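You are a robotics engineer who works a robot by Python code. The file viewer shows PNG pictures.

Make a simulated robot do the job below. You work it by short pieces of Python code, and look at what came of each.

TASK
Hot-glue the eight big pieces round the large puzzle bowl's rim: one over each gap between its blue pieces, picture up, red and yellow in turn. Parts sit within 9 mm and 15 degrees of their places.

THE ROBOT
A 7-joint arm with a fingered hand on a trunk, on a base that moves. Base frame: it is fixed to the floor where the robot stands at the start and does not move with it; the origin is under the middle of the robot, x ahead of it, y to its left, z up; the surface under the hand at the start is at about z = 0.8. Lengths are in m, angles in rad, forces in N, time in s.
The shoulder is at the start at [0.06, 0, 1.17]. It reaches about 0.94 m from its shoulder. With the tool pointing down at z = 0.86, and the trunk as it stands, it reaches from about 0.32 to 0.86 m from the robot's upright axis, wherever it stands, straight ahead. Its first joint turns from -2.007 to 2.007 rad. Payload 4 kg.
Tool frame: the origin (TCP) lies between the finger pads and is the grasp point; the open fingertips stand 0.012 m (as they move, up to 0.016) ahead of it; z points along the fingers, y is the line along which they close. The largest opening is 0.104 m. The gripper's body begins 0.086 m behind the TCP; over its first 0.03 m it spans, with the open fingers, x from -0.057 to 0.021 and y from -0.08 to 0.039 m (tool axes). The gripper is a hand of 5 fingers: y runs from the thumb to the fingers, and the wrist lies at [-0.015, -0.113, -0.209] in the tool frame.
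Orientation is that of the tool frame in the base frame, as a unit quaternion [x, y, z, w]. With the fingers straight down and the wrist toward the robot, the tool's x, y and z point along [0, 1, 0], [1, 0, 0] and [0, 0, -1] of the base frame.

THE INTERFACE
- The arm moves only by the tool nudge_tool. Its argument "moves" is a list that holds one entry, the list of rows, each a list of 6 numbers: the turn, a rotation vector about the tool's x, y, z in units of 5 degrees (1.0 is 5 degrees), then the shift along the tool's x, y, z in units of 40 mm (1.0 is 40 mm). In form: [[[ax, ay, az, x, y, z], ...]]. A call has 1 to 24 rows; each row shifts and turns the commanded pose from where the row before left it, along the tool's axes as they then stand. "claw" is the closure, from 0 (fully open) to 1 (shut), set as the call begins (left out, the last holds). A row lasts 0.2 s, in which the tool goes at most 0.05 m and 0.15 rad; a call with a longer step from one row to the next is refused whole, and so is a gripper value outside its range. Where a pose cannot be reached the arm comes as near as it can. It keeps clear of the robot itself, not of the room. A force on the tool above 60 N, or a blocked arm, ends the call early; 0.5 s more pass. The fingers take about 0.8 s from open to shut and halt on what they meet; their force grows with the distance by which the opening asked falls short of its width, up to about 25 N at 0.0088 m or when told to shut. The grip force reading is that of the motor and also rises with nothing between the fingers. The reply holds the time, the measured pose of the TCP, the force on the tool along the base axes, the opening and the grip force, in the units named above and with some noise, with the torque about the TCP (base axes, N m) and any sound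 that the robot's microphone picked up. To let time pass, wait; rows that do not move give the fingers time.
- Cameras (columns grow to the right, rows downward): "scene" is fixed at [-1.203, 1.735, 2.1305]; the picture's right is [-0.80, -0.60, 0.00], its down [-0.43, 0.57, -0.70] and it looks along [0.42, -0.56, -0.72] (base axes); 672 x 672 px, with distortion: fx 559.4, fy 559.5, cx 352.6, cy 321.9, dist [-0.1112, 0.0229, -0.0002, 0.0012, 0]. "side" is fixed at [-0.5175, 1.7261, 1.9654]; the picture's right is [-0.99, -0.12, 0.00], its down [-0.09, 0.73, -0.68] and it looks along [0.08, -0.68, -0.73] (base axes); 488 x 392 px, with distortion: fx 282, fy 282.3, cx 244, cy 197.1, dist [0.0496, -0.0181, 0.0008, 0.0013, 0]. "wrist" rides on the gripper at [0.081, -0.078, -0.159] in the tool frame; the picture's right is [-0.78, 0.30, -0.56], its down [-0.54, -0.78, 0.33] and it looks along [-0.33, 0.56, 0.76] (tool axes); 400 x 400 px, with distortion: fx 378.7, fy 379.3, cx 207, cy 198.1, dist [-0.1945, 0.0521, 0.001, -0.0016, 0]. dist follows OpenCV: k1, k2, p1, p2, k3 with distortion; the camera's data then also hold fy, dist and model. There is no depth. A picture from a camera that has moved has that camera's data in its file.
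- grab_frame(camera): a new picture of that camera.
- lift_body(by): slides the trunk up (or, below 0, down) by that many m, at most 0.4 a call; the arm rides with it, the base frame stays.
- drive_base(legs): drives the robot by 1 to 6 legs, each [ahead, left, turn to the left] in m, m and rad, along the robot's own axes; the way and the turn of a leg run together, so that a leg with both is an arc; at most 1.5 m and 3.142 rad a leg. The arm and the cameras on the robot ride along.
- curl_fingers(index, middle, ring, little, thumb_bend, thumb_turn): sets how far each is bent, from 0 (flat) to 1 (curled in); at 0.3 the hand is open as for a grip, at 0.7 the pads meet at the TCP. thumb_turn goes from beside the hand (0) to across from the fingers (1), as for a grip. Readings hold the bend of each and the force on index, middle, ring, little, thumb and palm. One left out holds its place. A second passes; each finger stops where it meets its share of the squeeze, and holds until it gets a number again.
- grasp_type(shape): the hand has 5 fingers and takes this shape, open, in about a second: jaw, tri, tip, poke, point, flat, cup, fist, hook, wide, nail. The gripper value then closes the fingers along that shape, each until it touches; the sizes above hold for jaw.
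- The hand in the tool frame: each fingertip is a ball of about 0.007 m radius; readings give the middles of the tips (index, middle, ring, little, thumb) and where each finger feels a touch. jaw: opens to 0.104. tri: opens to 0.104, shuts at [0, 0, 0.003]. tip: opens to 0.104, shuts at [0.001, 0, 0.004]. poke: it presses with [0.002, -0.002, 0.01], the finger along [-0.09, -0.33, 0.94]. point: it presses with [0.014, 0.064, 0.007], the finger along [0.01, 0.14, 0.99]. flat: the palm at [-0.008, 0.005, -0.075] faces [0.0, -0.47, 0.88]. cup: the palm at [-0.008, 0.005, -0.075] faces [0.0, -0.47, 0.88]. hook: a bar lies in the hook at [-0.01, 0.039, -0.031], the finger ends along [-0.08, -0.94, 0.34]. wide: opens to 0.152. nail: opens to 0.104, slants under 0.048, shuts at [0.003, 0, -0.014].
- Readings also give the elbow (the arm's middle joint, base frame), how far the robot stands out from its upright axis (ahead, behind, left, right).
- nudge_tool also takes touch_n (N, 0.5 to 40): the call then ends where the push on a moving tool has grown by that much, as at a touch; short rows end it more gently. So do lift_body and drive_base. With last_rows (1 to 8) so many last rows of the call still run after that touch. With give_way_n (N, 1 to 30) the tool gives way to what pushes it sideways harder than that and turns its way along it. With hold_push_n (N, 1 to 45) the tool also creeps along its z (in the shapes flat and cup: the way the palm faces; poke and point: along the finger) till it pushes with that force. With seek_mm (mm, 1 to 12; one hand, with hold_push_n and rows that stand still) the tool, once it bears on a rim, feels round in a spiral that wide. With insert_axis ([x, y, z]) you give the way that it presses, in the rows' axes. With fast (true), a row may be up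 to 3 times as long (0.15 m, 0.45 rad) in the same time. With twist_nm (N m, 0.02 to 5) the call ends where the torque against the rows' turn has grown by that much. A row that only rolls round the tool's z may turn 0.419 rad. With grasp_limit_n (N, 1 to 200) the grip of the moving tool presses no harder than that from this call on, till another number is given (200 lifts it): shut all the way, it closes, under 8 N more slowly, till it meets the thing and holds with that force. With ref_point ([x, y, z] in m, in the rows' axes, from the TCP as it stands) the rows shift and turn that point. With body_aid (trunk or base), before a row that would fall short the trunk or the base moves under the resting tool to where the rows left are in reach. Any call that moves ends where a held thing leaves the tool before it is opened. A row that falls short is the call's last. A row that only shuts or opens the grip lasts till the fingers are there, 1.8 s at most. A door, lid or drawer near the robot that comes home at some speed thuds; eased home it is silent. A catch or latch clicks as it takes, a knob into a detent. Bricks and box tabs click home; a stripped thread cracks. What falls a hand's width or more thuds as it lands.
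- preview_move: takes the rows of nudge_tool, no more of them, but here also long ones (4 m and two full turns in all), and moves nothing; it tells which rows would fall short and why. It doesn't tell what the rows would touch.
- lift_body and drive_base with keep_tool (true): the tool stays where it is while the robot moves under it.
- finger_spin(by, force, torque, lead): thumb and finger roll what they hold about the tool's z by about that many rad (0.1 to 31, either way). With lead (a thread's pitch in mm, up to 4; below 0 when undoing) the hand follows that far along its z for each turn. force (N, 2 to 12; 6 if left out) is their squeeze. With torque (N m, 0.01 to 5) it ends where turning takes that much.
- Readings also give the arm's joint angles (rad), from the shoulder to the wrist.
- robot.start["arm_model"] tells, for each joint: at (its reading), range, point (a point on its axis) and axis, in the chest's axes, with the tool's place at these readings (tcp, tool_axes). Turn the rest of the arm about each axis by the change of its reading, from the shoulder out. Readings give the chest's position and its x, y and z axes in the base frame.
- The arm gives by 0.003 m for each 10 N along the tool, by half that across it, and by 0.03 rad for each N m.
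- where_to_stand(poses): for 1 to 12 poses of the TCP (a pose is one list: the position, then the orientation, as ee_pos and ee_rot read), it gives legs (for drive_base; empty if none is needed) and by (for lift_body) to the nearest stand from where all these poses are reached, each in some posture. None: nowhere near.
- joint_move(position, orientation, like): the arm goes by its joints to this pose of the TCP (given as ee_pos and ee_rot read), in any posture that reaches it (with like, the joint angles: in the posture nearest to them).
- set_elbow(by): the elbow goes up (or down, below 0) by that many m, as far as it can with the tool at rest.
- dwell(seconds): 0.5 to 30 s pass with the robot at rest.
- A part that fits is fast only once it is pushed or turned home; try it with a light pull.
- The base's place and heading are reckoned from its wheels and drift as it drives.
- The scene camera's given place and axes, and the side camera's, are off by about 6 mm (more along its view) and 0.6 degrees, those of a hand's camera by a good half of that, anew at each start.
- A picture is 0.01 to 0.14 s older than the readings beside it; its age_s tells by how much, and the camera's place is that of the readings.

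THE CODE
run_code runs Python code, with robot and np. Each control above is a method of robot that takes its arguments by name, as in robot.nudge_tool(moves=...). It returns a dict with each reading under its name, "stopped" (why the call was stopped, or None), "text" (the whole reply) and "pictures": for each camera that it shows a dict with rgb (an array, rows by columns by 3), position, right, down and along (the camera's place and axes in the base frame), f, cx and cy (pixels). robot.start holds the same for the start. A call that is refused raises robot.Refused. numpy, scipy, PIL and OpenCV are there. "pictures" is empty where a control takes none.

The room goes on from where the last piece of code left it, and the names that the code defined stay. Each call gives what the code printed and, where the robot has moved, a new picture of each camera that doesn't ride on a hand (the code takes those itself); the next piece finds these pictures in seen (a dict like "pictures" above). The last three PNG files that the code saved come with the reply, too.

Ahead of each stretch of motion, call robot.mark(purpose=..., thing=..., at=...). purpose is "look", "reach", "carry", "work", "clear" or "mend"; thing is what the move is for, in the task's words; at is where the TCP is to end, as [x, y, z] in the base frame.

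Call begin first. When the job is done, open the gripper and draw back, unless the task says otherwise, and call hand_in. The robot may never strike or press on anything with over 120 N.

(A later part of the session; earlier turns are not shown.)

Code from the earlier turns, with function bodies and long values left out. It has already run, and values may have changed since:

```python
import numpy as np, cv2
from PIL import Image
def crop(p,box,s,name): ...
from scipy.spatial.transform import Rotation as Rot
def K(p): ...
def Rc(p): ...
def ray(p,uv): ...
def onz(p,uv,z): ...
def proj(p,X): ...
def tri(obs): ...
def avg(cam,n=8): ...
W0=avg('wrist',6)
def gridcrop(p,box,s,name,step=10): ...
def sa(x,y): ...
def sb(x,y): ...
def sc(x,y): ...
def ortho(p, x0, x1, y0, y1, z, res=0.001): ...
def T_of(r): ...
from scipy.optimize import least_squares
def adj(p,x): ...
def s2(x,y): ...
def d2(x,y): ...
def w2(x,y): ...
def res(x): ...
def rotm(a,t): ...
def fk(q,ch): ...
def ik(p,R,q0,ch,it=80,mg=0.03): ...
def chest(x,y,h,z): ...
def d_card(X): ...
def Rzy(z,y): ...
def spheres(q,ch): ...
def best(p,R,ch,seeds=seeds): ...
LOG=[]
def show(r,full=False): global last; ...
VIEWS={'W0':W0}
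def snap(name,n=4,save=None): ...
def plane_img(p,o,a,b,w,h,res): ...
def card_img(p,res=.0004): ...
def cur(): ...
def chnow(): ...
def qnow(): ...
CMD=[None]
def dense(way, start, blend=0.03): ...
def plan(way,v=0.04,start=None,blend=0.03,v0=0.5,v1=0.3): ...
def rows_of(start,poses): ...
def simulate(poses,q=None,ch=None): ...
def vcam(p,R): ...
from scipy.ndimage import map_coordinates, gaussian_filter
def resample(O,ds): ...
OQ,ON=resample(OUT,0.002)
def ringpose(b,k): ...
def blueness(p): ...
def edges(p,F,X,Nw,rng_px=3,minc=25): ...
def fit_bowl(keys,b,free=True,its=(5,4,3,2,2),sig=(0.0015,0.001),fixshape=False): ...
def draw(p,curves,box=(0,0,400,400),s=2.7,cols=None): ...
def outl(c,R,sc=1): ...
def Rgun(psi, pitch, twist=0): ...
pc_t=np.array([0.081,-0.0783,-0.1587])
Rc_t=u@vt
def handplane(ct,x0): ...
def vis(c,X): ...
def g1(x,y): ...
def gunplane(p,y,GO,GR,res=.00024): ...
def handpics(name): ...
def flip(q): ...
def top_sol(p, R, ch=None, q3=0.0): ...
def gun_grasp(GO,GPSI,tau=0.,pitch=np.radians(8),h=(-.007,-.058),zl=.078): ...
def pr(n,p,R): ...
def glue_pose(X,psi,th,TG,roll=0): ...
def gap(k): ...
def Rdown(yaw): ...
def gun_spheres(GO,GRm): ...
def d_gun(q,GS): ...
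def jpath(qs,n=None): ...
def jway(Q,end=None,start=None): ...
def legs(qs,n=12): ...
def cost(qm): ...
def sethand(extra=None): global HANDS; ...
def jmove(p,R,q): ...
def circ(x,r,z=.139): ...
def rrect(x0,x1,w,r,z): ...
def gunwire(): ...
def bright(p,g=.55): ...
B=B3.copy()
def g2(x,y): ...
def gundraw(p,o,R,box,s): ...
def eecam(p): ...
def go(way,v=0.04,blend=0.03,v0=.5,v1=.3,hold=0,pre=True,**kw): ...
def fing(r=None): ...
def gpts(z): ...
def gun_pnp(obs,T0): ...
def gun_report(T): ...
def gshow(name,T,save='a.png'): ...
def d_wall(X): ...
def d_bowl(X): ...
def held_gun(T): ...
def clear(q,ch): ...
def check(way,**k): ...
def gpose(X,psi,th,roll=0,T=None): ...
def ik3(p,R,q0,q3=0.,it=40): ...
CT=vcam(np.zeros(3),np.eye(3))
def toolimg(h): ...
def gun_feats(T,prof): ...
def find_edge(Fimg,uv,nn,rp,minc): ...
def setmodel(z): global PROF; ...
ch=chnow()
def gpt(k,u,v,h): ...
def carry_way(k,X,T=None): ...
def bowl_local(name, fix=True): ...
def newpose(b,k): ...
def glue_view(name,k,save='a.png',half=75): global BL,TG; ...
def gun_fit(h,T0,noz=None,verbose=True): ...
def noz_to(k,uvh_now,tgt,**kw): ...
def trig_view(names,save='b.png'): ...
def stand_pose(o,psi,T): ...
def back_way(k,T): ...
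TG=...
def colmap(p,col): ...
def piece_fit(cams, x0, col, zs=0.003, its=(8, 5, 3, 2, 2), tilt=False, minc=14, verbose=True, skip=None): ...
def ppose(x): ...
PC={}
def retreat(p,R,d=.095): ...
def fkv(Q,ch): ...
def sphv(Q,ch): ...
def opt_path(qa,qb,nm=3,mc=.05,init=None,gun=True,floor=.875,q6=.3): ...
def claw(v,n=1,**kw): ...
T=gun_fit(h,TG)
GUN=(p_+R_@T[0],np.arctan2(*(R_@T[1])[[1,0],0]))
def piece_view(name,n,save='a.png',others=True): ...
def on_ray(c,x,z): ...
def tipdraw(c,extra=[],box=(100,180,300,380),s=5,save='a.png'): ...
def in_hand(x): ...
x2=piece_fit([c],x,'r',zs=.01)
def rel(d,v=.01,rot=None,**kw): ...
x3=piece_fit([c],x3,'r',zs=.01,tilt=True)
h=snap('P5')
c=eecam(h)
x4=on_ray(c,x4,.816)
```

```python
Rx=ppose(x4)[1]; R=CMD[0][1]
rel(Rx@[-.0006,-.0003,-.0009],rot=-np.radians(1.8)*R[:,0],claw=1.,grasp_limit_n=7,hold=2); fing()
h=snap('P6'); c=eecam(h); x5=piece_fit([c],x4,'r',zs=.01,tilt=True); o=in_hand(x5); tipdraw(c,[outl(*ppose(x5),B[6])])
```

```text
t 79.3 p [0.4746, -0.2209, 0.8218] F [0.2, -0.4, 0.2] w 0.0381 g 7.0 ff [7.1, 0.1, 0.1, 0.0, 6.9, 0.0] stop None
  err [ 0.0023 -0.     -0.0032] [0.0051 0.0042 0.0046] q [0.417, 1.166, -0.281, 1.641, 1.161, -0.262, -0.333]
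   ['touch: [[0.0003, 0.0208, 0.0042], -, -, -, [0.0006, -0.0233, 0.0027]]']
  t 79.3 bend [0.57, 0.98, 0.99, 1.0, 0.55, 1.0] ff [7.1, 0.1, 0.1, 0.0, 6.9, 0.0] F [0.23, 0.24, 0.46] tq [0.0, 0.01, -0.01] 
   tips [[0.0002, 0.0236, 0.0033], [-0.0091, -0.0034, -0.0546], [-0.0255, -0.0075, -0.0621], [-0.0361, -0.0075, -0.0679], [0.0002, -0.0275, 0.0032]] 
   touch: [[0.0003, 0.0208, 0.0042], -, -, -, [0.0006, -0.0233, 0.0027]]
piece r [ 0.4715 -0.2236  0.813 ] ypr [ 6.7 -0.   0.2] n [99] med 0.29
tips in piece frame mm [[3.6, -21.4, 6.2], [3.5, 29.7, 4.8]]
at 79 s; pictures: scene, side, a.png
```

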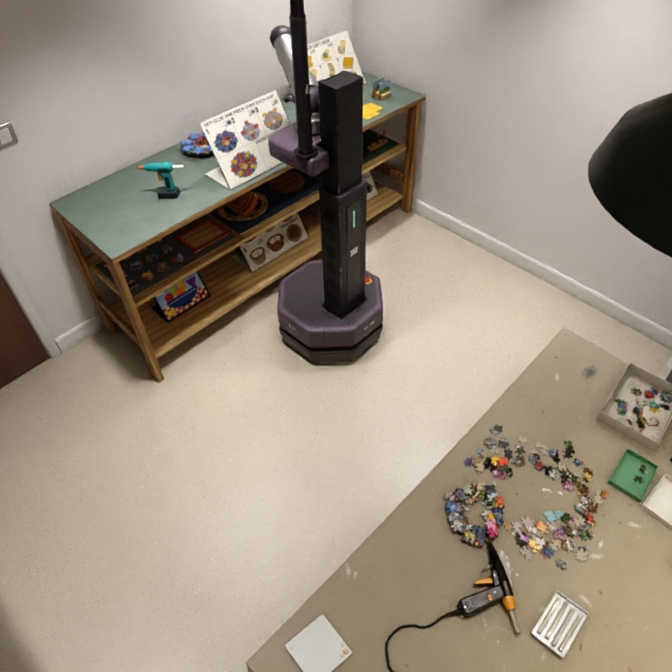

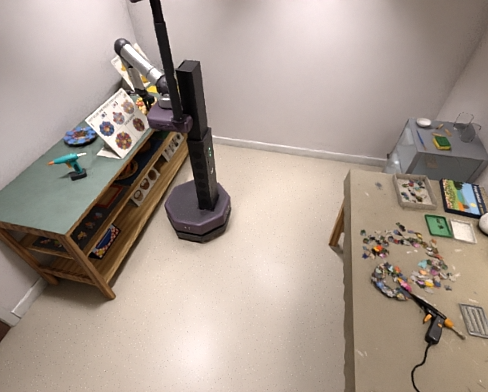

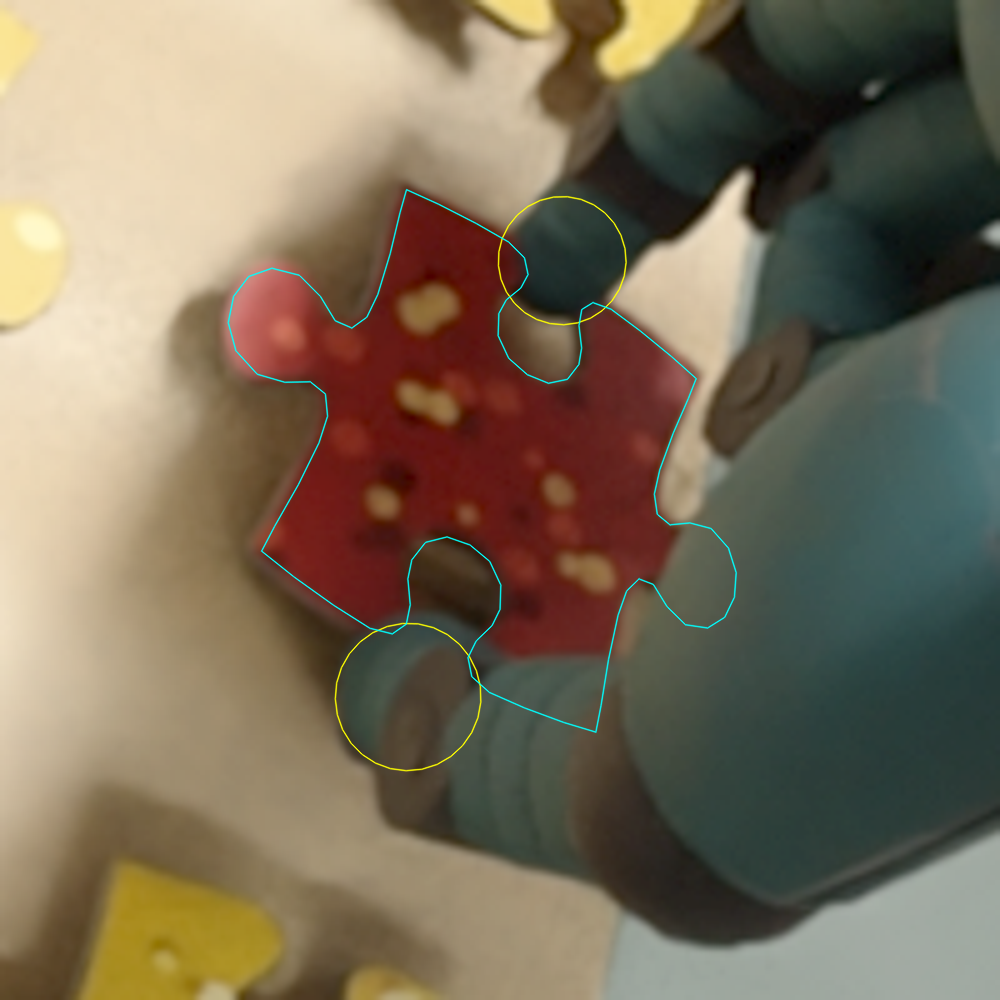

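```python
PC_T0,RC_T0=pc_t.copy(),Rc_t.copy()
def basepose(h):
    # mean of the tool pose from the readings and from the camera's data
    p1,R1=h['ee']; R2=Rc(h)@RC_T0.T; u,_,vt=np.linalg.svd(R1+R2); R=u@vt; p2=h['position']-R2@PC_T0; return (p1+p2)/2,R
def camfrom(p,R,he):
    c=dict(W0); c['position']=p+R@(PC_T0+he[3:]); c['right'],c['down'],c['along']=(R@Rot.from_rotvec(he[:3]).as_matrix()@RC_T0).T; return c
def blue_edges(c,b,rp):
    F=blueness(c); I=c['rgb'].astype(float); E=[]
    for k in range(8):
        cc,R=ringpose(b,k); Q=OQ*b[6]+b[7]*ON; X=cc+Q@R[:,:2].T; N=ON@R[:,:2].T
        uv,nn,ok=edges(c,F,X,N,rp,20); ui=proj(c,X-N*.003)
        ins=np.c_[[map_coordinates(I[...,j],[ui[:,1],ui[:,0]],order=1) for j in range(3)]].T
        ok&=(ins[:,2]>ins[:,1]*1.18)&(ins[:,2]>ins[:,0]*1.4); E.append((uv,nn,ok))
    return [np.concatenate(a) for a in zip(*E)]
def ringpts(b): return np.vstack([ringpose(b,k)[0]+(OQ*b[6]+b[7]*ON)@ringpose(b,k)[1][:,:2].T for k in range(8)])
keys=['W2','W3','W4','G1','G2','G3','S3','N1','N2','N10']; BP={k:basepose(VIEWS[k]) for k in keys}
he=np.zeros(6); b=B.copy(); xs=np.zeros((len(keys),6))
def vc(k,he,x): p,R=BP[k]; c=camfrom(p+x[3:],Rot.from_rotvec(x[:3]).as_matrix()@R,he); c['rgb']=VIEWS[k]['rgb']; return c
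cP6=toolimg(VIEWS['P6']); p6,R6=VIEWS['P6']['ee']; uv6=proj(eecam(VIEWS['P6']),x5[:3])
for rp in (7,4,3,2):
    E=[blue_edges(vc(k,he,x),b,rp) for k,x in zip(keys,xs)]
    def f(z):
        bb=b.copy(); bb[[0,1,2,3,5,6,7]]=z[6:13]; X=ringpts(bb); r=[z[:3]/.005,z[3:6]/.004]
        for j,(k,(uv,nn,ok)) in enumerate(zip(keys,E)):
            x=z[13+6*j:19+6*j]; d=((proj(vc(k,z[:6],x),X[ok])-uv[ok])*nn[ok]).sum(1); r+=[np.sign(d)*np.sqrt(2*(np.sqrt(1+(d/.4)**2)-1))*.35,x/np.repeat([.002,.0008],3)]
        r.append((proj(camfrom(np.zeros(3),np.eye(3),z[:6]),np.array([.0003,-.0017,.0028]))-uv6)/1.5)
        return np.concatenate(r)
    s=least_squares(f,np.r_[he,b[[0,1,2,3,5,6,7]],xs.ravel()],x_scale='jac'); he=s.x[:6]; b[[0,1,2,3,5,6,7]]=s.x[6:13]; xs=s.x[13:].reshape(-1,6)
cov=np.linalg.inv(s.jac.T@s.jac); print('he',he,'+-',np.sqrt(np.diag(cov))[:6]); print('b',b,np.sqrt(np.diag(cov))[6:13],[int(e[2].sum()) for e in E]); print((xs*1e3).round(1)); print(s.fun[-2:])
```

```text
he [ 0.0047 -0.0032  0.0011  0.0025 -0.001  -0.0034] +- [0.0013 0.0011 0.0012 0.0005 0.0007 0.0008]
b [ 0.8043  0.2124  0.8379  0.0778  0.     -0.1772  1.0092  0.0002] [0.0006 0.0007 0.0006 0.0001 0.0015 0.0028 0.    ] [835, 1045, 1096, 625, 644, 538, 685, 125, 104, 126]
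[[ 0.9  0.1  0.5 -0.   0.2  0.2]
 [ 0.1  0.4  1.1  0.3  0.1 -0.1]
 [-0.4 -0.8  0.4  0.3  0.   0.4]
 [-0.5  1.1 -0.8 -0.3 -0.1 -0.1]
 [ 1.   0.9  0.1 -0.  -0.1 -0.4]
 [-0.3  0.  -0.7 -0.2 -0.1 -0.1]
 [ 0.4 -0.  -0.2  0.1 -0.   0.1]
 [ 0.1 -0.1 -0.6  0.2 -0.1  0.2]
 [ 0.   0.2 -0.2 -0.4  0.1 -0.2]
 [ 0.  -0.  -0.3  0.  -0.2  0. ]]
[-0.5643  0.4292]
at 79 s; pictures: none, as the robot has not moved
```

```python
HE=he.copy(); B_old=B.copy(); B=b.copy()
pc_t=PC_T0+HE[3:]; Rc_t=Rot.from_rotvec(HE[:3]).as_matrix()@RC_T0
CT_old=CT; CT=vcam(np.zeros(3),np.eye(3))
def conv(T):
    M=Rc(CT)@Rc(CT_old).T; return CT['position']+M@(T[0]-CT_old['position']),M@T[1]
TG=conv(TG); T_REL=conv(T)
def snap(name,n=4,save=None):
    p=avg('wrist',n); p['ee']=T_of(last); p['ee']=basepose(p); p['rd']=LOG[-1]; VIEWS[name]=p
    return p
for k,h in VIEWS.items(): h['ee']=basepose(h)
def here():
    p=robot.grab_frame(camera='wrist')['pictures']['wrist']; p['ee']=T_of(last); return basepose(p)
def sync(): CMD[0]=here()
c=eecam(VIEWS['P6']); x6=piece_fit([c],x5,'r',zs=.01,tilt=True); in_hand(x6)
p,R=VIEWS['P6']['ee']; TP=(R.T@(x6[:3]-p),R.T@ppose(x6)[1]); print(TP)
c1=eecam(VIEWS['P1'])
for n in('r3','r5','y3','y4','r4','y1'): piece_fit([c1],PC[n],n[0],zs=.02,its=(8,5,3,2,2))
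def place_pose(k,TP,flipu=False,h=.0025,b=None):
    cc,Rk=newpose(B if b is None else b,k)
    if flipu: Rk=Rk@np.diag([-1,-1,1.])
    R=Rk@TP[1].T; return cc+[0,0,h]-R@TP[0],R
pp,Rpl=place_pose(6,TP,True); print(pp,Rpl[:,1])
sync(); p0_,R0_=CMD[0]; pl=p0_+[0,0,.05]; ql=ik(pl,R0_,qnow(),ch)[0]; ph=pp+[0,0,.04]
print(top_sol(ph,Rpl),flip(top_sol(ph,Rpl)),ql)
```

```text
piece r [ 0.4739 -0.2215  0.8164] ypr [6.5 0.4 0.3] n [100] med 0.24
tips in piece frame mm [[1.1, -23.1, 2.9], [0.9, 28.0, 1.4]]
(array([-0.0015,  0.0003,  0.0057]), array([[ 1.    ,  0.0032,  0.0033],
       [ 0.0031, -0.9996,  0.0293],
       [ 0.0034, -0.0293, -0.9996]]))
piece r [ 0.477  -0.2192  0.8159] ypr [6.5 0.  0. ] n [124] med 0.29
piece r [ 0.5717 -0.2748  0.8198] ypr [14.9  0.   0. ] n [107] med 0.33
piece y [ 0.4952 -0.2886  0.8228] ypr [13.5  0.  -0. ] n [106] med 0.47
piece y [ 0.5873 -0.3457  0.8225] ypr [ 9.6  0.  -0. ] n [112] med 0.53
piece r [ 0.5086 -0.3675  0.8175] ypr [11.6 -0.  -0. ] n [110] med 0.40
piece y [ 0.5567 -0.1996  0.8227] ypr [ 7.4  0.  -0. ] n [51] med 0.60
[0.8216 0.1312 0.8461] [0.9758 0.2168 0.0293]
[ 0.0663  1.2382  0.      1.051   0.8637  0.3262 -1.1512] [ 0.0663  1.2382  0.      1.051  -2.2779 -0.3262  1.9904] [ 0.3221  1.0757 -0.4096  1.6934  1.3534 -0.1524 -0.4865]
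at 79 s; pictures: none, as the robot has not moved
```

```python
TP=(np.array([-.001,-.0005,.0048]),TP[1]); pp,Rpl=place_pose(6,TP,True)
sethand(np.array([[.03,0,.005,.008],[-.03,0,.005,.008]])); GS=gun_spheres(GUN[0],Rot.from_euler('z',GUN[1]).as_matrix())
ph=pp+[0,0,.035]; qh=ik3(ph+[0,0,.02],Rpl,[0.07,1.2,0,1.05,.86,.33,-1.15])[0]; pl=p0_+[0,0,.03]; ql=ik(pl,R0_,qnow(),ch)[0]
Q=opt_path(ql,qh,mc=.05,gun=False,q6=-9,floor=.87,nm=2)
way=[(pl,R0_)]+jway(Q,(ph+[0,0,.02],Rpl),(pl,R0_))+[(ph,Rpl)]
s,ps,o=check(way,blend=.015,v=.045,v0=.3); print(o[:,[1,7,9,10,11]].round(2).T)
def place_view(name,k,col,flipu,save='a.png'):
    global TP,BL
    h=snap(name); c=eecam(h); p,R=h['ee']; BL=bowl_local(name)
    x0=np.r_[p+R@TP[0],Rot.from_matrix(R@TP[1]).as_euler('ZYX')]; x=piece_fit([c],x0,col,zs=.0007,tilt=True,its=(4,3,2,2))
    cc,Rk=newpose(BL,k); cx,Rx=ppose(x); TP=(R.T@(cx-p),R.T@Rx)
    Rk2=Rk@np.diag([-1,-1,1.]) if flipu else Rk; e=Rot.from_matrix(Rk2.T@Rx).as_euler('ZYX')
    print('piece in gap frame (u,v,h) mm',(Rk.T@(cx-cc)*1e3).round(1),'ypr',np.degrees(e).round(1),'TP',(TP[0]*1e3).round(1))
    u=proj(c,cx); x0=int(np.clip(u[0]-80,0,240));y0=int(np.clip(u[1]-80,0,240))
    Image.fromarray(np.hstack([draw(bright(c,.8),[outl(*ringpose(BL,j),B[6]) for j in range(8)]+[outl(cc,Rk),outl(cx,Rx)],(0,0,400,400),1.75,[(255,255,0)]*8+[(255,0,255),(0,255,255)]),draw(bright(c,.7),[],(x0,y0,x0+160,y0+160),4.3751)])).save(save)
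    return cc,Rk2,cx,Rx
if o[:,0].max()<.002 and o[:,1].min()>.035:
    robot.mark(purpose='carry',thing='red piece',at=pp.tolist())
    go(way,blend=.015,v=.045,v0=.3); fing(); place_view('L1',6,'r',True)
```

```text
opt: card 0.050 wall 0.065 low 0.839 gun 1.000 len 0.54 [[0.48, -0.22, 0.85], [0.54, -0.21, 0.88], [0.6, -0.18, 0.91], [0.66, -0.14, 0.93], [0.71, -0.08, 0.92], [0.75, -0.02, 0.92], [0.79, 0.06, 0.91], [0.82, 0.13, 0.9]]
17 rows; ikerr 0.0002 clear card/wall/table/bowl [0.0495 0.0653 0.0263 0.0252] q [ 0.09  1.25  0.05  1.04  0.79  0.31 -1.11] maxdq [0.04 0.04 0.04 0.05 0.05 0.09 0.06] q2max 1.25
[[ 0.05  0.05  0.05  0.05  0.05  0.05  0.05  0.05  0.05  0.06  0.07  0.07  0.08  0.08  0.08  0.08  0.07]
 [-0.32 -0.34 -0.33 -0.32 -0.31 -0.29 -0.27 -0.24 -0.2  -0.16 -0.13 -0.09 -0.06 -0.03  0.    0.03  0.05]
 [ 1.22  1.22  1.17  1.12  1.07  1.03  0.99  0.95  0.92  0.9   0.88  0.86  0.84  0.82  0.8   0.79  0.79]
 [-0.23 -0.15 -0.06  0.02  0.1   0.18  0.24  0.29  0.33  0.36  0.37  0.38  0.37  0.36  0.34  0.33  0.31]
 [-0.38 -0.44 -0.49 -0.54 -0.58 -0.63 -0.68 -0.72 -0.77 -0.81 -0.86 -0.91 -0.96 -1.01 -1.05 -1.09 -1.11]]
t 83.8 p [0.8215, 0.1299, 0.8792] F [-0.6, -0.4, -0.6] w 0.0361 g 7.0 ff [6.8, 0.0, 0.0, 0.0, 6.7, 0.0] stop None
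  err [-0.001  -0.0009 -0.001 ] [ 0.0026 -0.0049 -0.0061] q [0.117, 1.253, 0.091, 1.047, 0.733, 0.288, -1.091]
   ['touch: [[0.0001, 0.0215, 0.0039], -, -, -, [0.0013, -0.0229, 0.0022]]']
  t 83.8 bend [0.56, 1.0, 1.0, 1.0, 0.56, 1.0] ff [6.8, 0.0, 0.0, 0.0, 6.7, 0.0] F [-0.6, -0.4, -0.6] tq [-0.01, 0.01, -0.03] 
   tips [[-0.0006, 0.0256, 0.0042], [-0.0092, -0.0013, -0.0578], [-0.0253, -0.0037, -0.0659], [-0.0375, -0.0054, -0.0711], [0.0012, -0.0265, 0.003]] 
   touch: [[0.0001, 0.0215, 0.0039], -, -, -, [0.0013, -0.0229, 0.0022]]
bowl local d(mm) [-0.7  0.3 -0.1] dphi -0.13 n 541 med 0.39
piece r [0.8224 0.1304 0.875 ] ypr [101.3  -0.5   0.1] n [96] med 0.32
piece in gap frame (u,v,h) mm [-0.1  0.9 37.2] ypr [-0.9 -0.5  0.1] TP [-0.3  0.5  4.9]
at 84 s; pictures: scene, side, a.png
```

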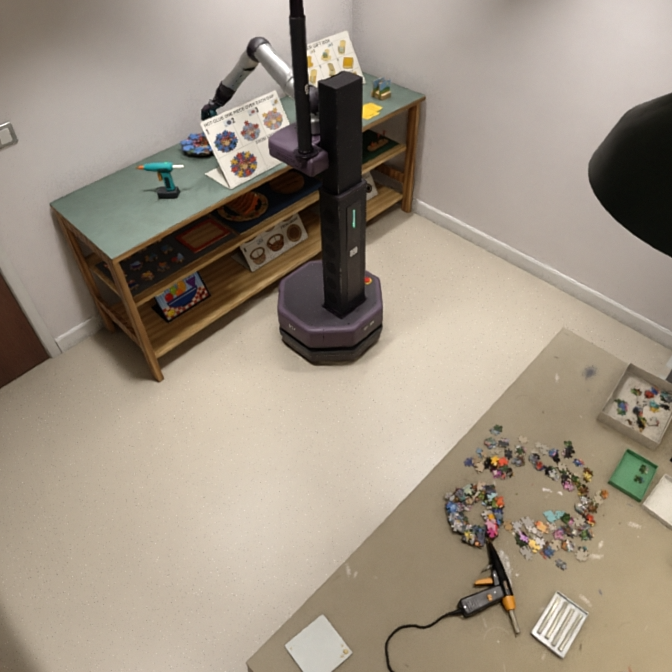

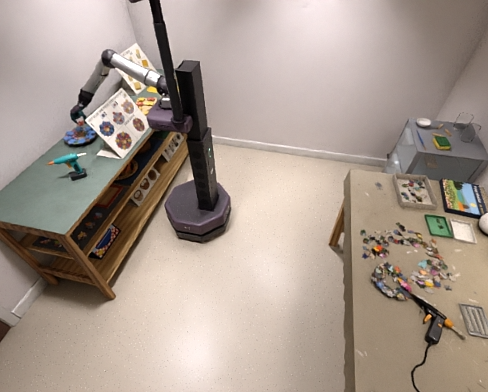

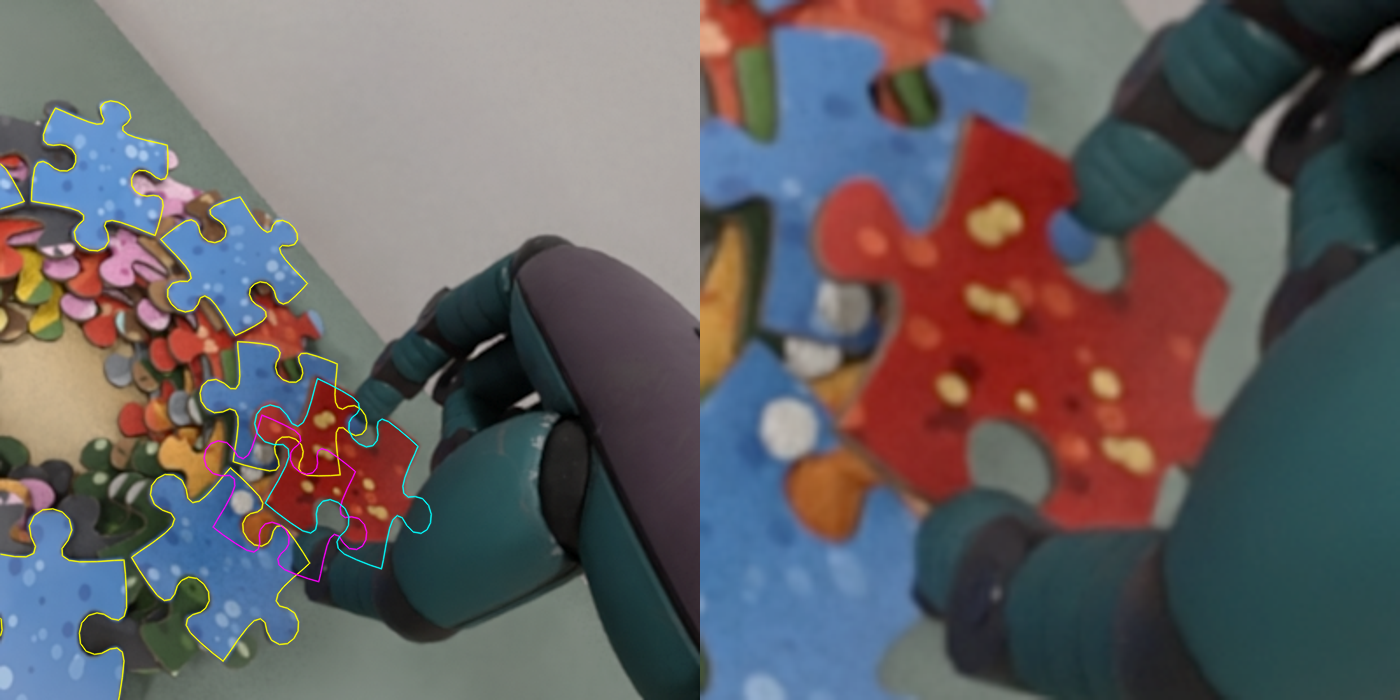

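```python
cc,Rk=newpose(BL,6); p,R=VIEWS['L1']['ee']; cx=p+R@TP[0]
d=cc-cx; d[2]=BL[2]+.0128-p[2]; print(d)
rel(d,v=.016,v1=.25,rot=[0,0,np.radians(.9)]); fing(); place_view('L2',6,'r',True,'b.png')
robot.mark(purpose='carry',thing='red piece',at=cur()[0].tolist())
rel([0,0,.0003],claw=.52,hold=1); fing()
def placed_view(name,k,col,flipu,save='a.png',tilt=True):
    global BL
    h=snap(name); c=eecam(h); BL=bowl_local(name); cc,Rk=newpose(BL,k); Rk2=Rk@np.diag([-1,-1,1.]) if flipu else Rk
    x=piece_fit([c],np.r_[cc+[0,0,.0025],Rot.from_matrix(Rk2).as_euler('ZYX')],col,zs=.002,tilt=tilt,its=(10,7,4,3,2)); cx,Rx=ppose(x)
    print('piece in gap frame (u,v,h) mm',(Rk.T@(cx-cc)*1e3).round(1),'ypr',np.degrees(Rot.from_matrix(Rk2.T@Rx).as_euler('ZYX')).round(1))
    u=proj(c,cx); x0=int(np.clip(u[0]-80,0,240));y0=int(np.clip(u[1]-80,0,240))
    if save: Image.fromarray(np.hstack([draw(bright(c,.8),[outl(cc+[0,0,.0025],Rk),outl(cx,Rx)],(0,0,400,400),1.75,[(255,0,255),(0,255,255)]),draw(bright(c,.7),[],(x0,y0,x0+160,y0+160),4.3751)])).save(save)
    return x
xp=placed_view('L3',6,'r',True)
```

```text
[-0.0009 -0.0003 -0.0292]
t 85.0 p [0.8205, 0.1287, 0.8514] F [0.1, -0.7, 0.2] w 0.0371 g 6.8 ff [7.1, 0.0, 0.0, 0.0, 7.9, 0.0] stop None
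  err [-0.0011 -0.0018  0.0004] [ 0.0033 -0.0006 -0.0018] q [0.138, 1.319, 0.127, 1.007, 0.723, 0.272, -1.134]
   ['touch: [[0.0001, 0.0205, 0.0042], -, -, -, [0.0008, -0.0235, 0.0039]]']
  t 85.0 bend [0.56, 1.0, 1.0, 1.0, 0.55, 1.0] ff [7.1, 0.0, 0.0, 0.0, 7.9, 0.0] F [0.1, -0.7, 0.2] tq [0.01, 0.03, 0.02] 
   tips [[-0.0006, 0.0256, 0.0042], [-0.0092, -0.0013, -0.0578], [-0.0253, -0.0037, -0.0659], [-0.0375, -0.0054, -0.0711], [0.0012, -0.0265, 0.003]] 
   touch: [[0.0001, 0.0205, 0.0042], -, -, -, [0.0008, -0.0235, 0.0039]]
bowl local d(mm) [-1.  -0.1  0.2] dphi 0.02 n 524 med 0.39
piece r [0.8207 0.1287 0.8465] ypr [103.1  -0.3  -0.5] n [95] med 0.35
piece in gap frame (u,v,h) mm [ 0.8 -0.9  8.4] ypr [ 0.7 -0.3 -0.5] TP [-0.6  0.2  4.8]
t 86.7 p [0.8212, 0.1284, 0.8523] F [0.2, 0.6, 1.5] w 0.0535 g 0.0 ff [0.0, 0.0, 0.1, 0.0, 1.8, 0.0] stop None
  err [-0.0004 -0.0021  0.001 ] [ 0.0005 -0.0009 -0.0034] q [0.138, 1.319, 0.126, 1.007, 0.721, 0.274, -1.133]
   ['touch: [-, -, -, -, [0.0053, -0.0404, 0.0126]]']
  t 86.7 bend [0.5, 0.93, 0.96, 0.96, 0.47, 1.0] ff [0.0, 0.0, 0.1, 0.0, 1.8, 0.0] F [0.2, 0.6, 1.5] tq [-0.03, 0.05, -0.03] 
   tips [[-0.0002, 0.0319, 0.004], [-0.0089, -0.0042, -0.0478], [-0.0245, -0.0063, -0.0556], [-0.0357, -0.0084, -0.062], [0.0001, -0.0357, 0.0032]] 
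   touch: [-, -, -, -, [0.0053, -0.0404, 0.0126]]
bowl local d(mm) [ 0.8 -0.4 -0.1] dphi -0.61 n 520 med 0.42
piece r [0.8224 0.1296 0.8402] ypr [102.3   0.3   0.6] n [117] med 0.31
piece in gap frame (u,v,h) mm [-0.3  0.3  2.3] ypr [0.6 0.3 0.6]
at 87 s; pictures: scene, side, b.png, a.png
```

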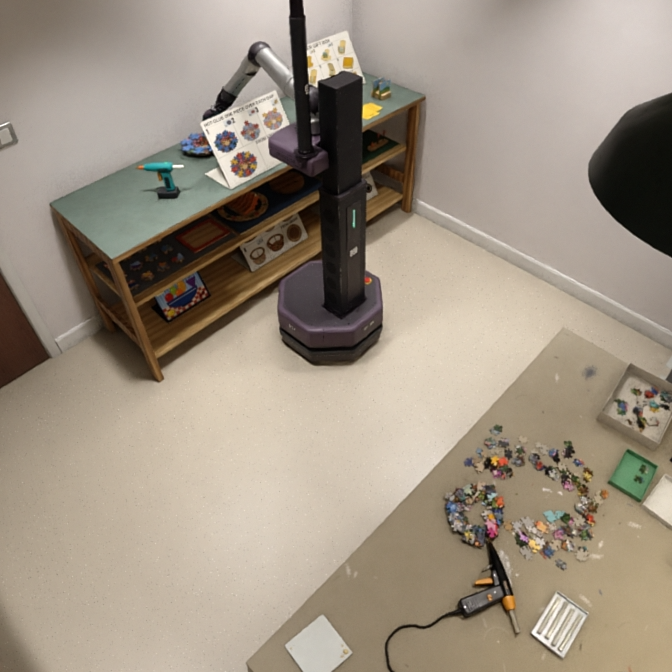

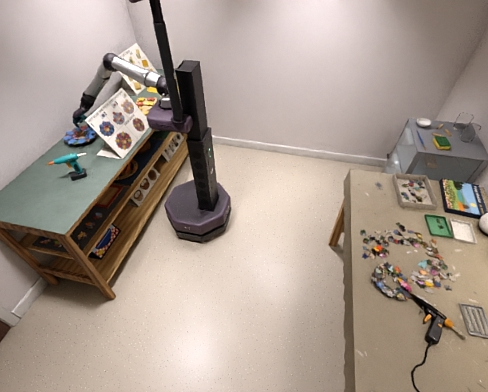

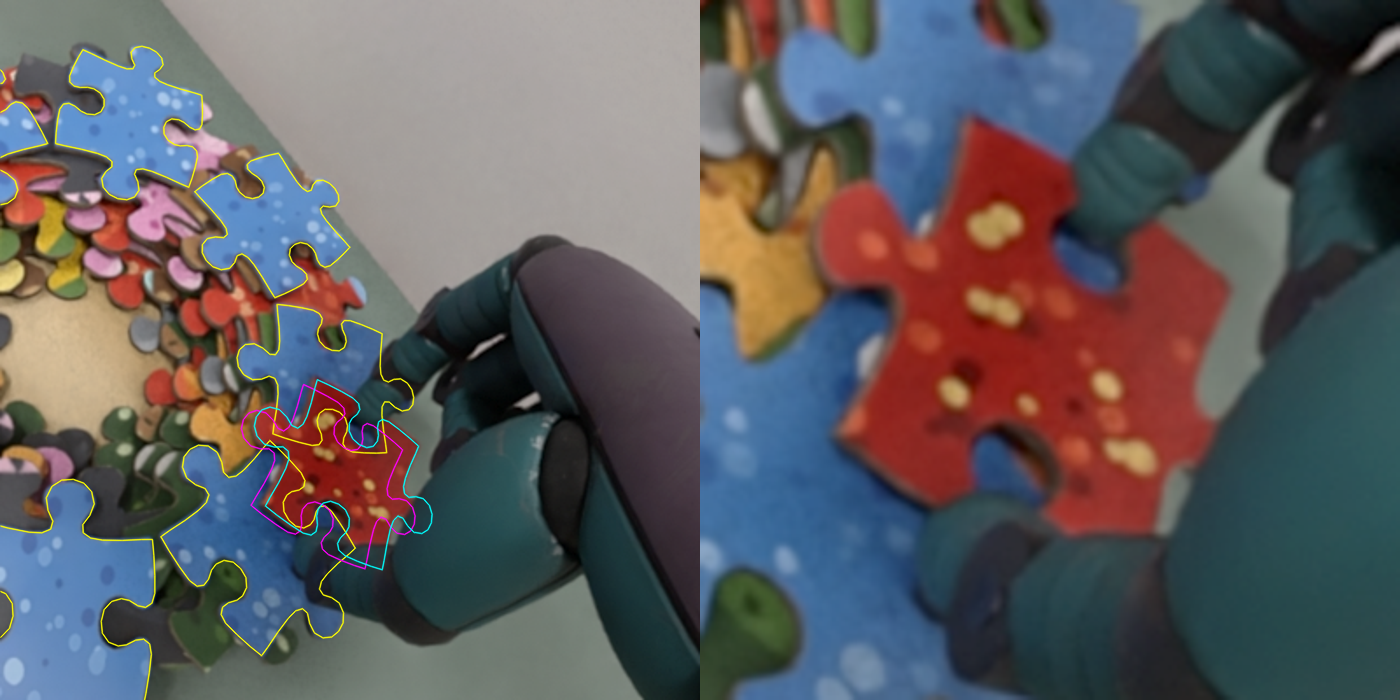

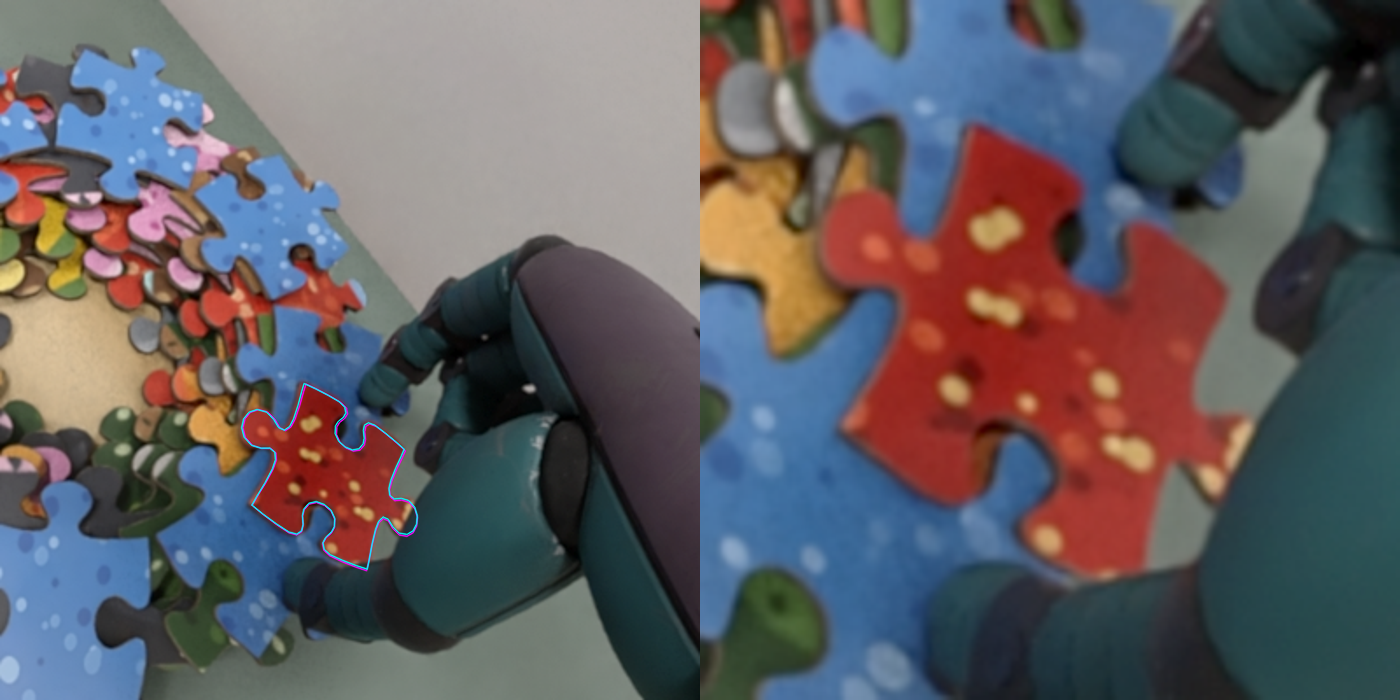

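```python
cx,Rx=ppose(xp); c_,er,et=gap(6)
robot.mark(purpose='work',thing='red piece',at=(cx-.01*er+[0,0,.012]).tolist())
rel([0,0,.006],v0=1,v1=1); sync(); p,R=CMD[0]; tgt=cx-.011*er; tgt[2]=p[2]
go([(tgt,R)],v=.006,claw=.88); fing()
r=rel([0,0,-.009],v=.003,touch_n=2.0); print(r['stopped']); fing()
show(robot.dwell(seconds=1.5)); fing(); xp=placed_view('L4',6,'r',True)
```

```text
t 87.4 p [0.8217, 0.1283, 0.8565] F [-1.0, -0.7, -0.4] w 0.0505 g 0.2 ff [0.1, 0.0, 0.0, 0.0, 0.0, 0.0] stop None
  err [ 0.0001 -0.0022 -0.0008] [ 0.0005 -0.0009 -0.0034] q [0.136, 1.306, 0.124, 1.016, 0.721, 0.276, -1.129]
t 88.9 p [0.8194, 0.1426, 0.857] F [-1.1, -0.5, -0.2] w 0.0106 g 0.0 ff [0.2, 0.0, 0.1, 0.1, 0.0, 0.0] stop None
  err [-0.0007  0.0022  0.0008] [-0.0001  0.      0.001 ] q [0.119, 1.297, 0.126, 1.035, 0.721, 0.257, -1.117]
  t 88.9 bend [0.65, 0.93, 0.95, 0.96, 0.66, 1.0] ff [0.2, 0.0, 0.1, 0.1, 0.0, 0.0] F [-1.1, -0.5, -0.2] tq [-0.01, -0.02, -0.03] 
   tips [[0.0013, 0.0131, 0.0045], [-0.0089, -0.0042, -0.0478], [-0.025, -0.0068, -0.0549], [-0.0357, -0.0084, -0.062], [-0.0002, -0.014, 0.0034]]
t 90.1 p [0.8196, 0.1402, 0.8545] F [-0.7, -0.1, 0.4] w 0.0114 g 0.1 ff [0.0, 0.0, 0.1, 0.1, 0.4, 0.0] stop stopped in row 4: the force on the tool changed by as much as was asked; the commanded pose now lies on the row's line, as far along as the tool got
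stopped in row 4: the force on the tool changed by as much as was asked; the commanded pose now lies on the row's line, as far along as the tool got
  t 90.1 bend [0.65, 0.93, 0.95, 0.96, 0.66, 1.0] ff [0.0, 0.0, 0.1, 0.1, 0.4, 0.0] F [-0.7, -0.1, 0.4] tq [0.02, 0.0, 0.0] 
   tips [[0.0013, 0.0131, 0.0045], [-0.0089, -0.0042, -0.0478], [-0.025, -0.0068, -0.0549], [-0.0359, -0.0082, -0.0606], [-0.0002, -0.014, 0.0034]] 
   touch: [-, -, -, -, [0.0043, -0.0172, 0.0123]] 
   stopped in row 4: the force on the tool changed by as much as was asked; the commanded pose now lies on the row's line, as far along as the tool got
t 91.6 p [0.8182, 0.1406, 0.8543] F [0.3, 0.0, -0.2] w 0.0114 g 0.0 ff [0.1, 0.0, 0.0, 0.0, 0.1, 0.1] stop None
  t 91.6 bend [0.65, 0.93, 0.95, 0.96, 0.66, 1.0] ff [0.1, 0.0, 0.0, 0.0, 0.1, 0.1] F [-0.11, 0.0, 0.4] tq [-0.01, 0.0, 0.0] 
   tips [[0.0013, 0.0131, 0.0045], [-0.0089, -0.0042, -0.0478], [-0.025, -0.0068, -0.0549], [-0.0359, -0.0082, -0.0606], [-0.0002, -0.014, 0.0034]]
bowl local d(mm) [-0.4 -0.8 -0.2] dphi -0.32 n 571 med 0.40
piece r [0.8218 0.1293 0.8396] ypr [102.9  -1.1   0.1] n [74] med 0.30
piece in gap frame (u,v,h) mm [-0.4  0.4  1.9] ypr [ 0.9 -1.1  0.1]
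at 92 s; pictures: scene, side, a.png
```

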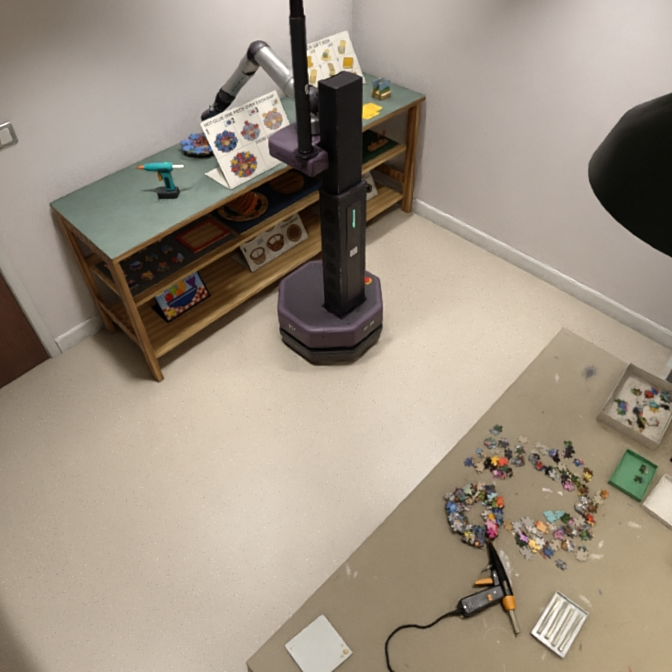

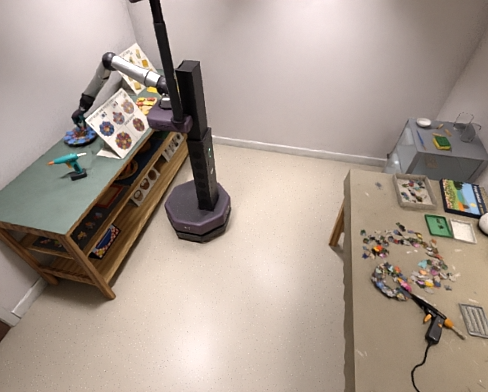

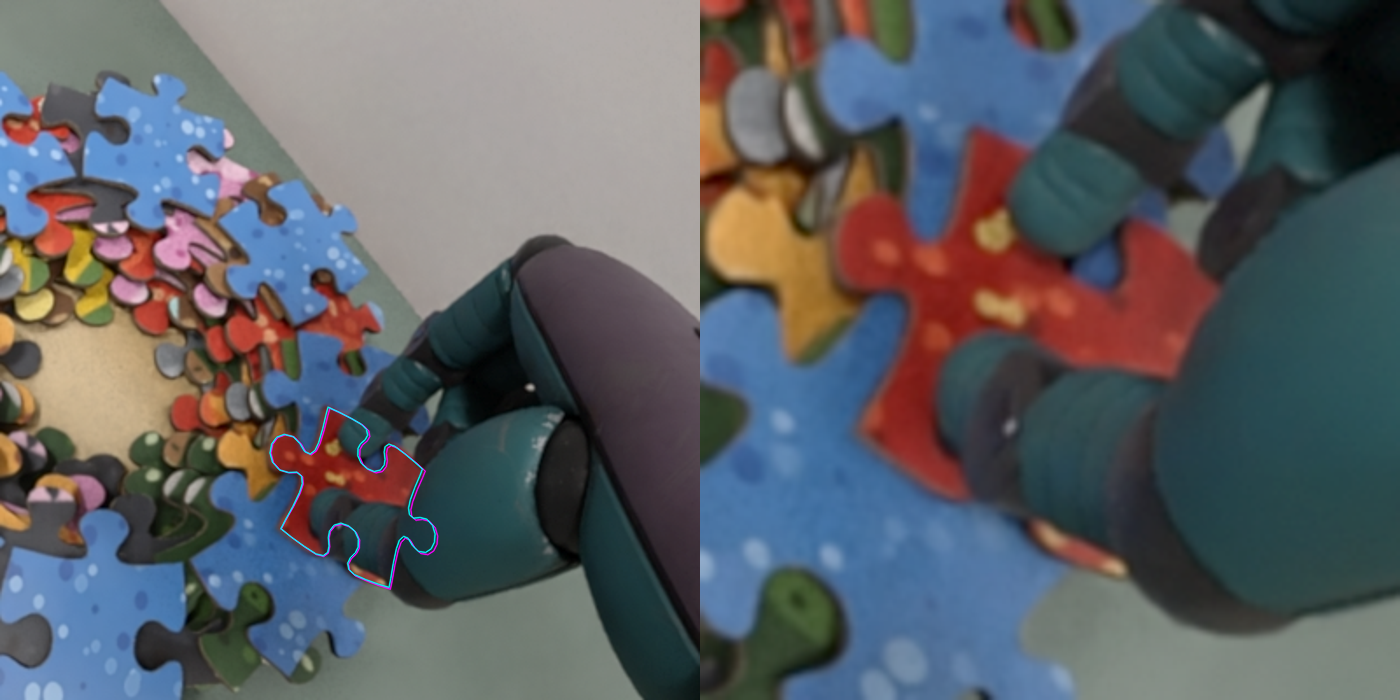

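```python
sync(); rel([0,0,-.0011],hold=5); fing()
```

```text
t 92.9 p [0.8184, 0.1404, 0.854] F [0.1, 0.2, 1.0] w 0.0114 g 0.1 ff [0.1, 0.0, 0.0, 0.1, 2.0, 0.0] stop None
  err [-0.0008  0.0001  0.0007] [ 0.0004  0.0022 -0.0008] q [0.12, 1.306, 0.127, 1.03, 0.719, 0.257, -1.117]
   ['touch: [-, -, -, -, [0.0038, -0.0168, 0.0125]]']
  t 92.9 bend [0.65, 0.93, 0.95, 0.96, 0.66, 1.0] ff [0.1, 0.0, 0.0, 0.1, 2.0, 0.0] F [-0.54, -0.2, 1.46] tq [0.01, 0.05, -0.01] 
   tips [[0.0013, 0.0131, 0.0045], [-0.0089, -0.0042, -0.0478], [-0.025, -0.0068, -0.0549], [-0.0359, -0.0082, -0.0606], [-0.0002, -0.014, 0.0034]] 
   touch: [-, -, -, -, [0.0038, -0.0168, 0.0125]]
at 93 s; pictures: scene, side
```

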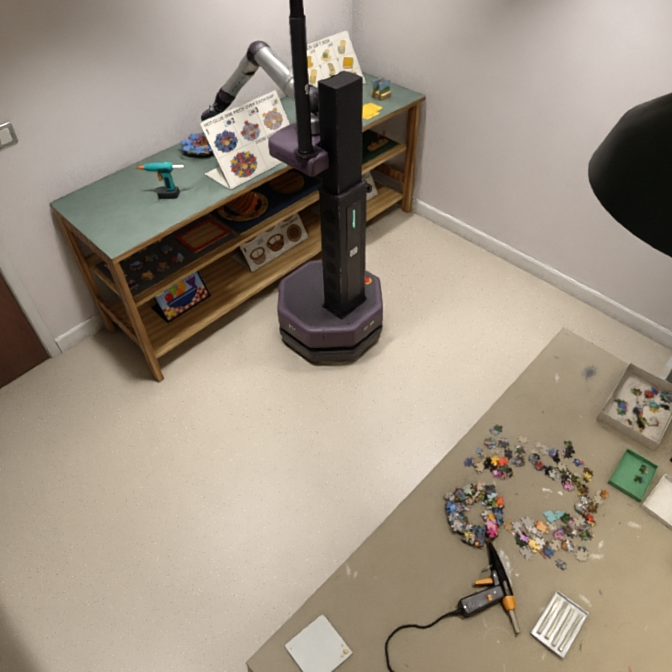

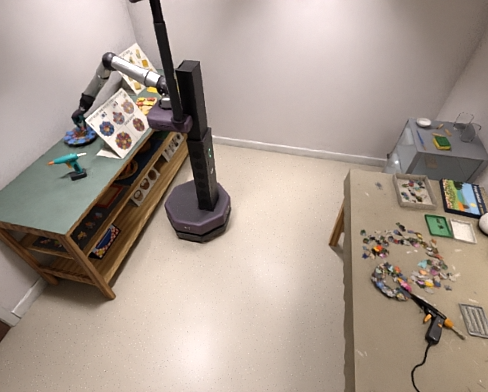

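```python
def gap_ortho(name,k,b=None,res=.00011,half=.03,u0=-.012):
    h=VIEWS[name]; c=eecam(h); b=bowl_local(name) if b is None else b; cc,Rk=newpose(b,k)
    im=plane_img(c,cc+Rk@[u0+half,half,0],-Rk[:,1],-Rk[:,0],2*half,2*half,res)[:540,:540].astype(float)
    m=(im[...,2]>im[...,0]*1.4)&(im[...,2]>im[...,1]*1.2); g=170/np.median(im[...,2][m]); return np.clip(im*g,0,255).astype(np.uint8)
ims=[gap_ortho(n,6) for n in('N9','N10','L1')]; Image.fromarray(np.hstack(ims)).save('a.png')
```

```text
bowl local d(mm) [ 0.3 -0.2  0. ] dphi 0.10 n 108 med 0.45
bowl local d(mm) [-0.1  0.2 -0. ] dphi 0.07 n 125 med 0.32
bowl local d(mm) [-0.7  0.3 -0.1] dphi -0.13 n 541 med 0.39
at 93 s; pictures: a.png
```

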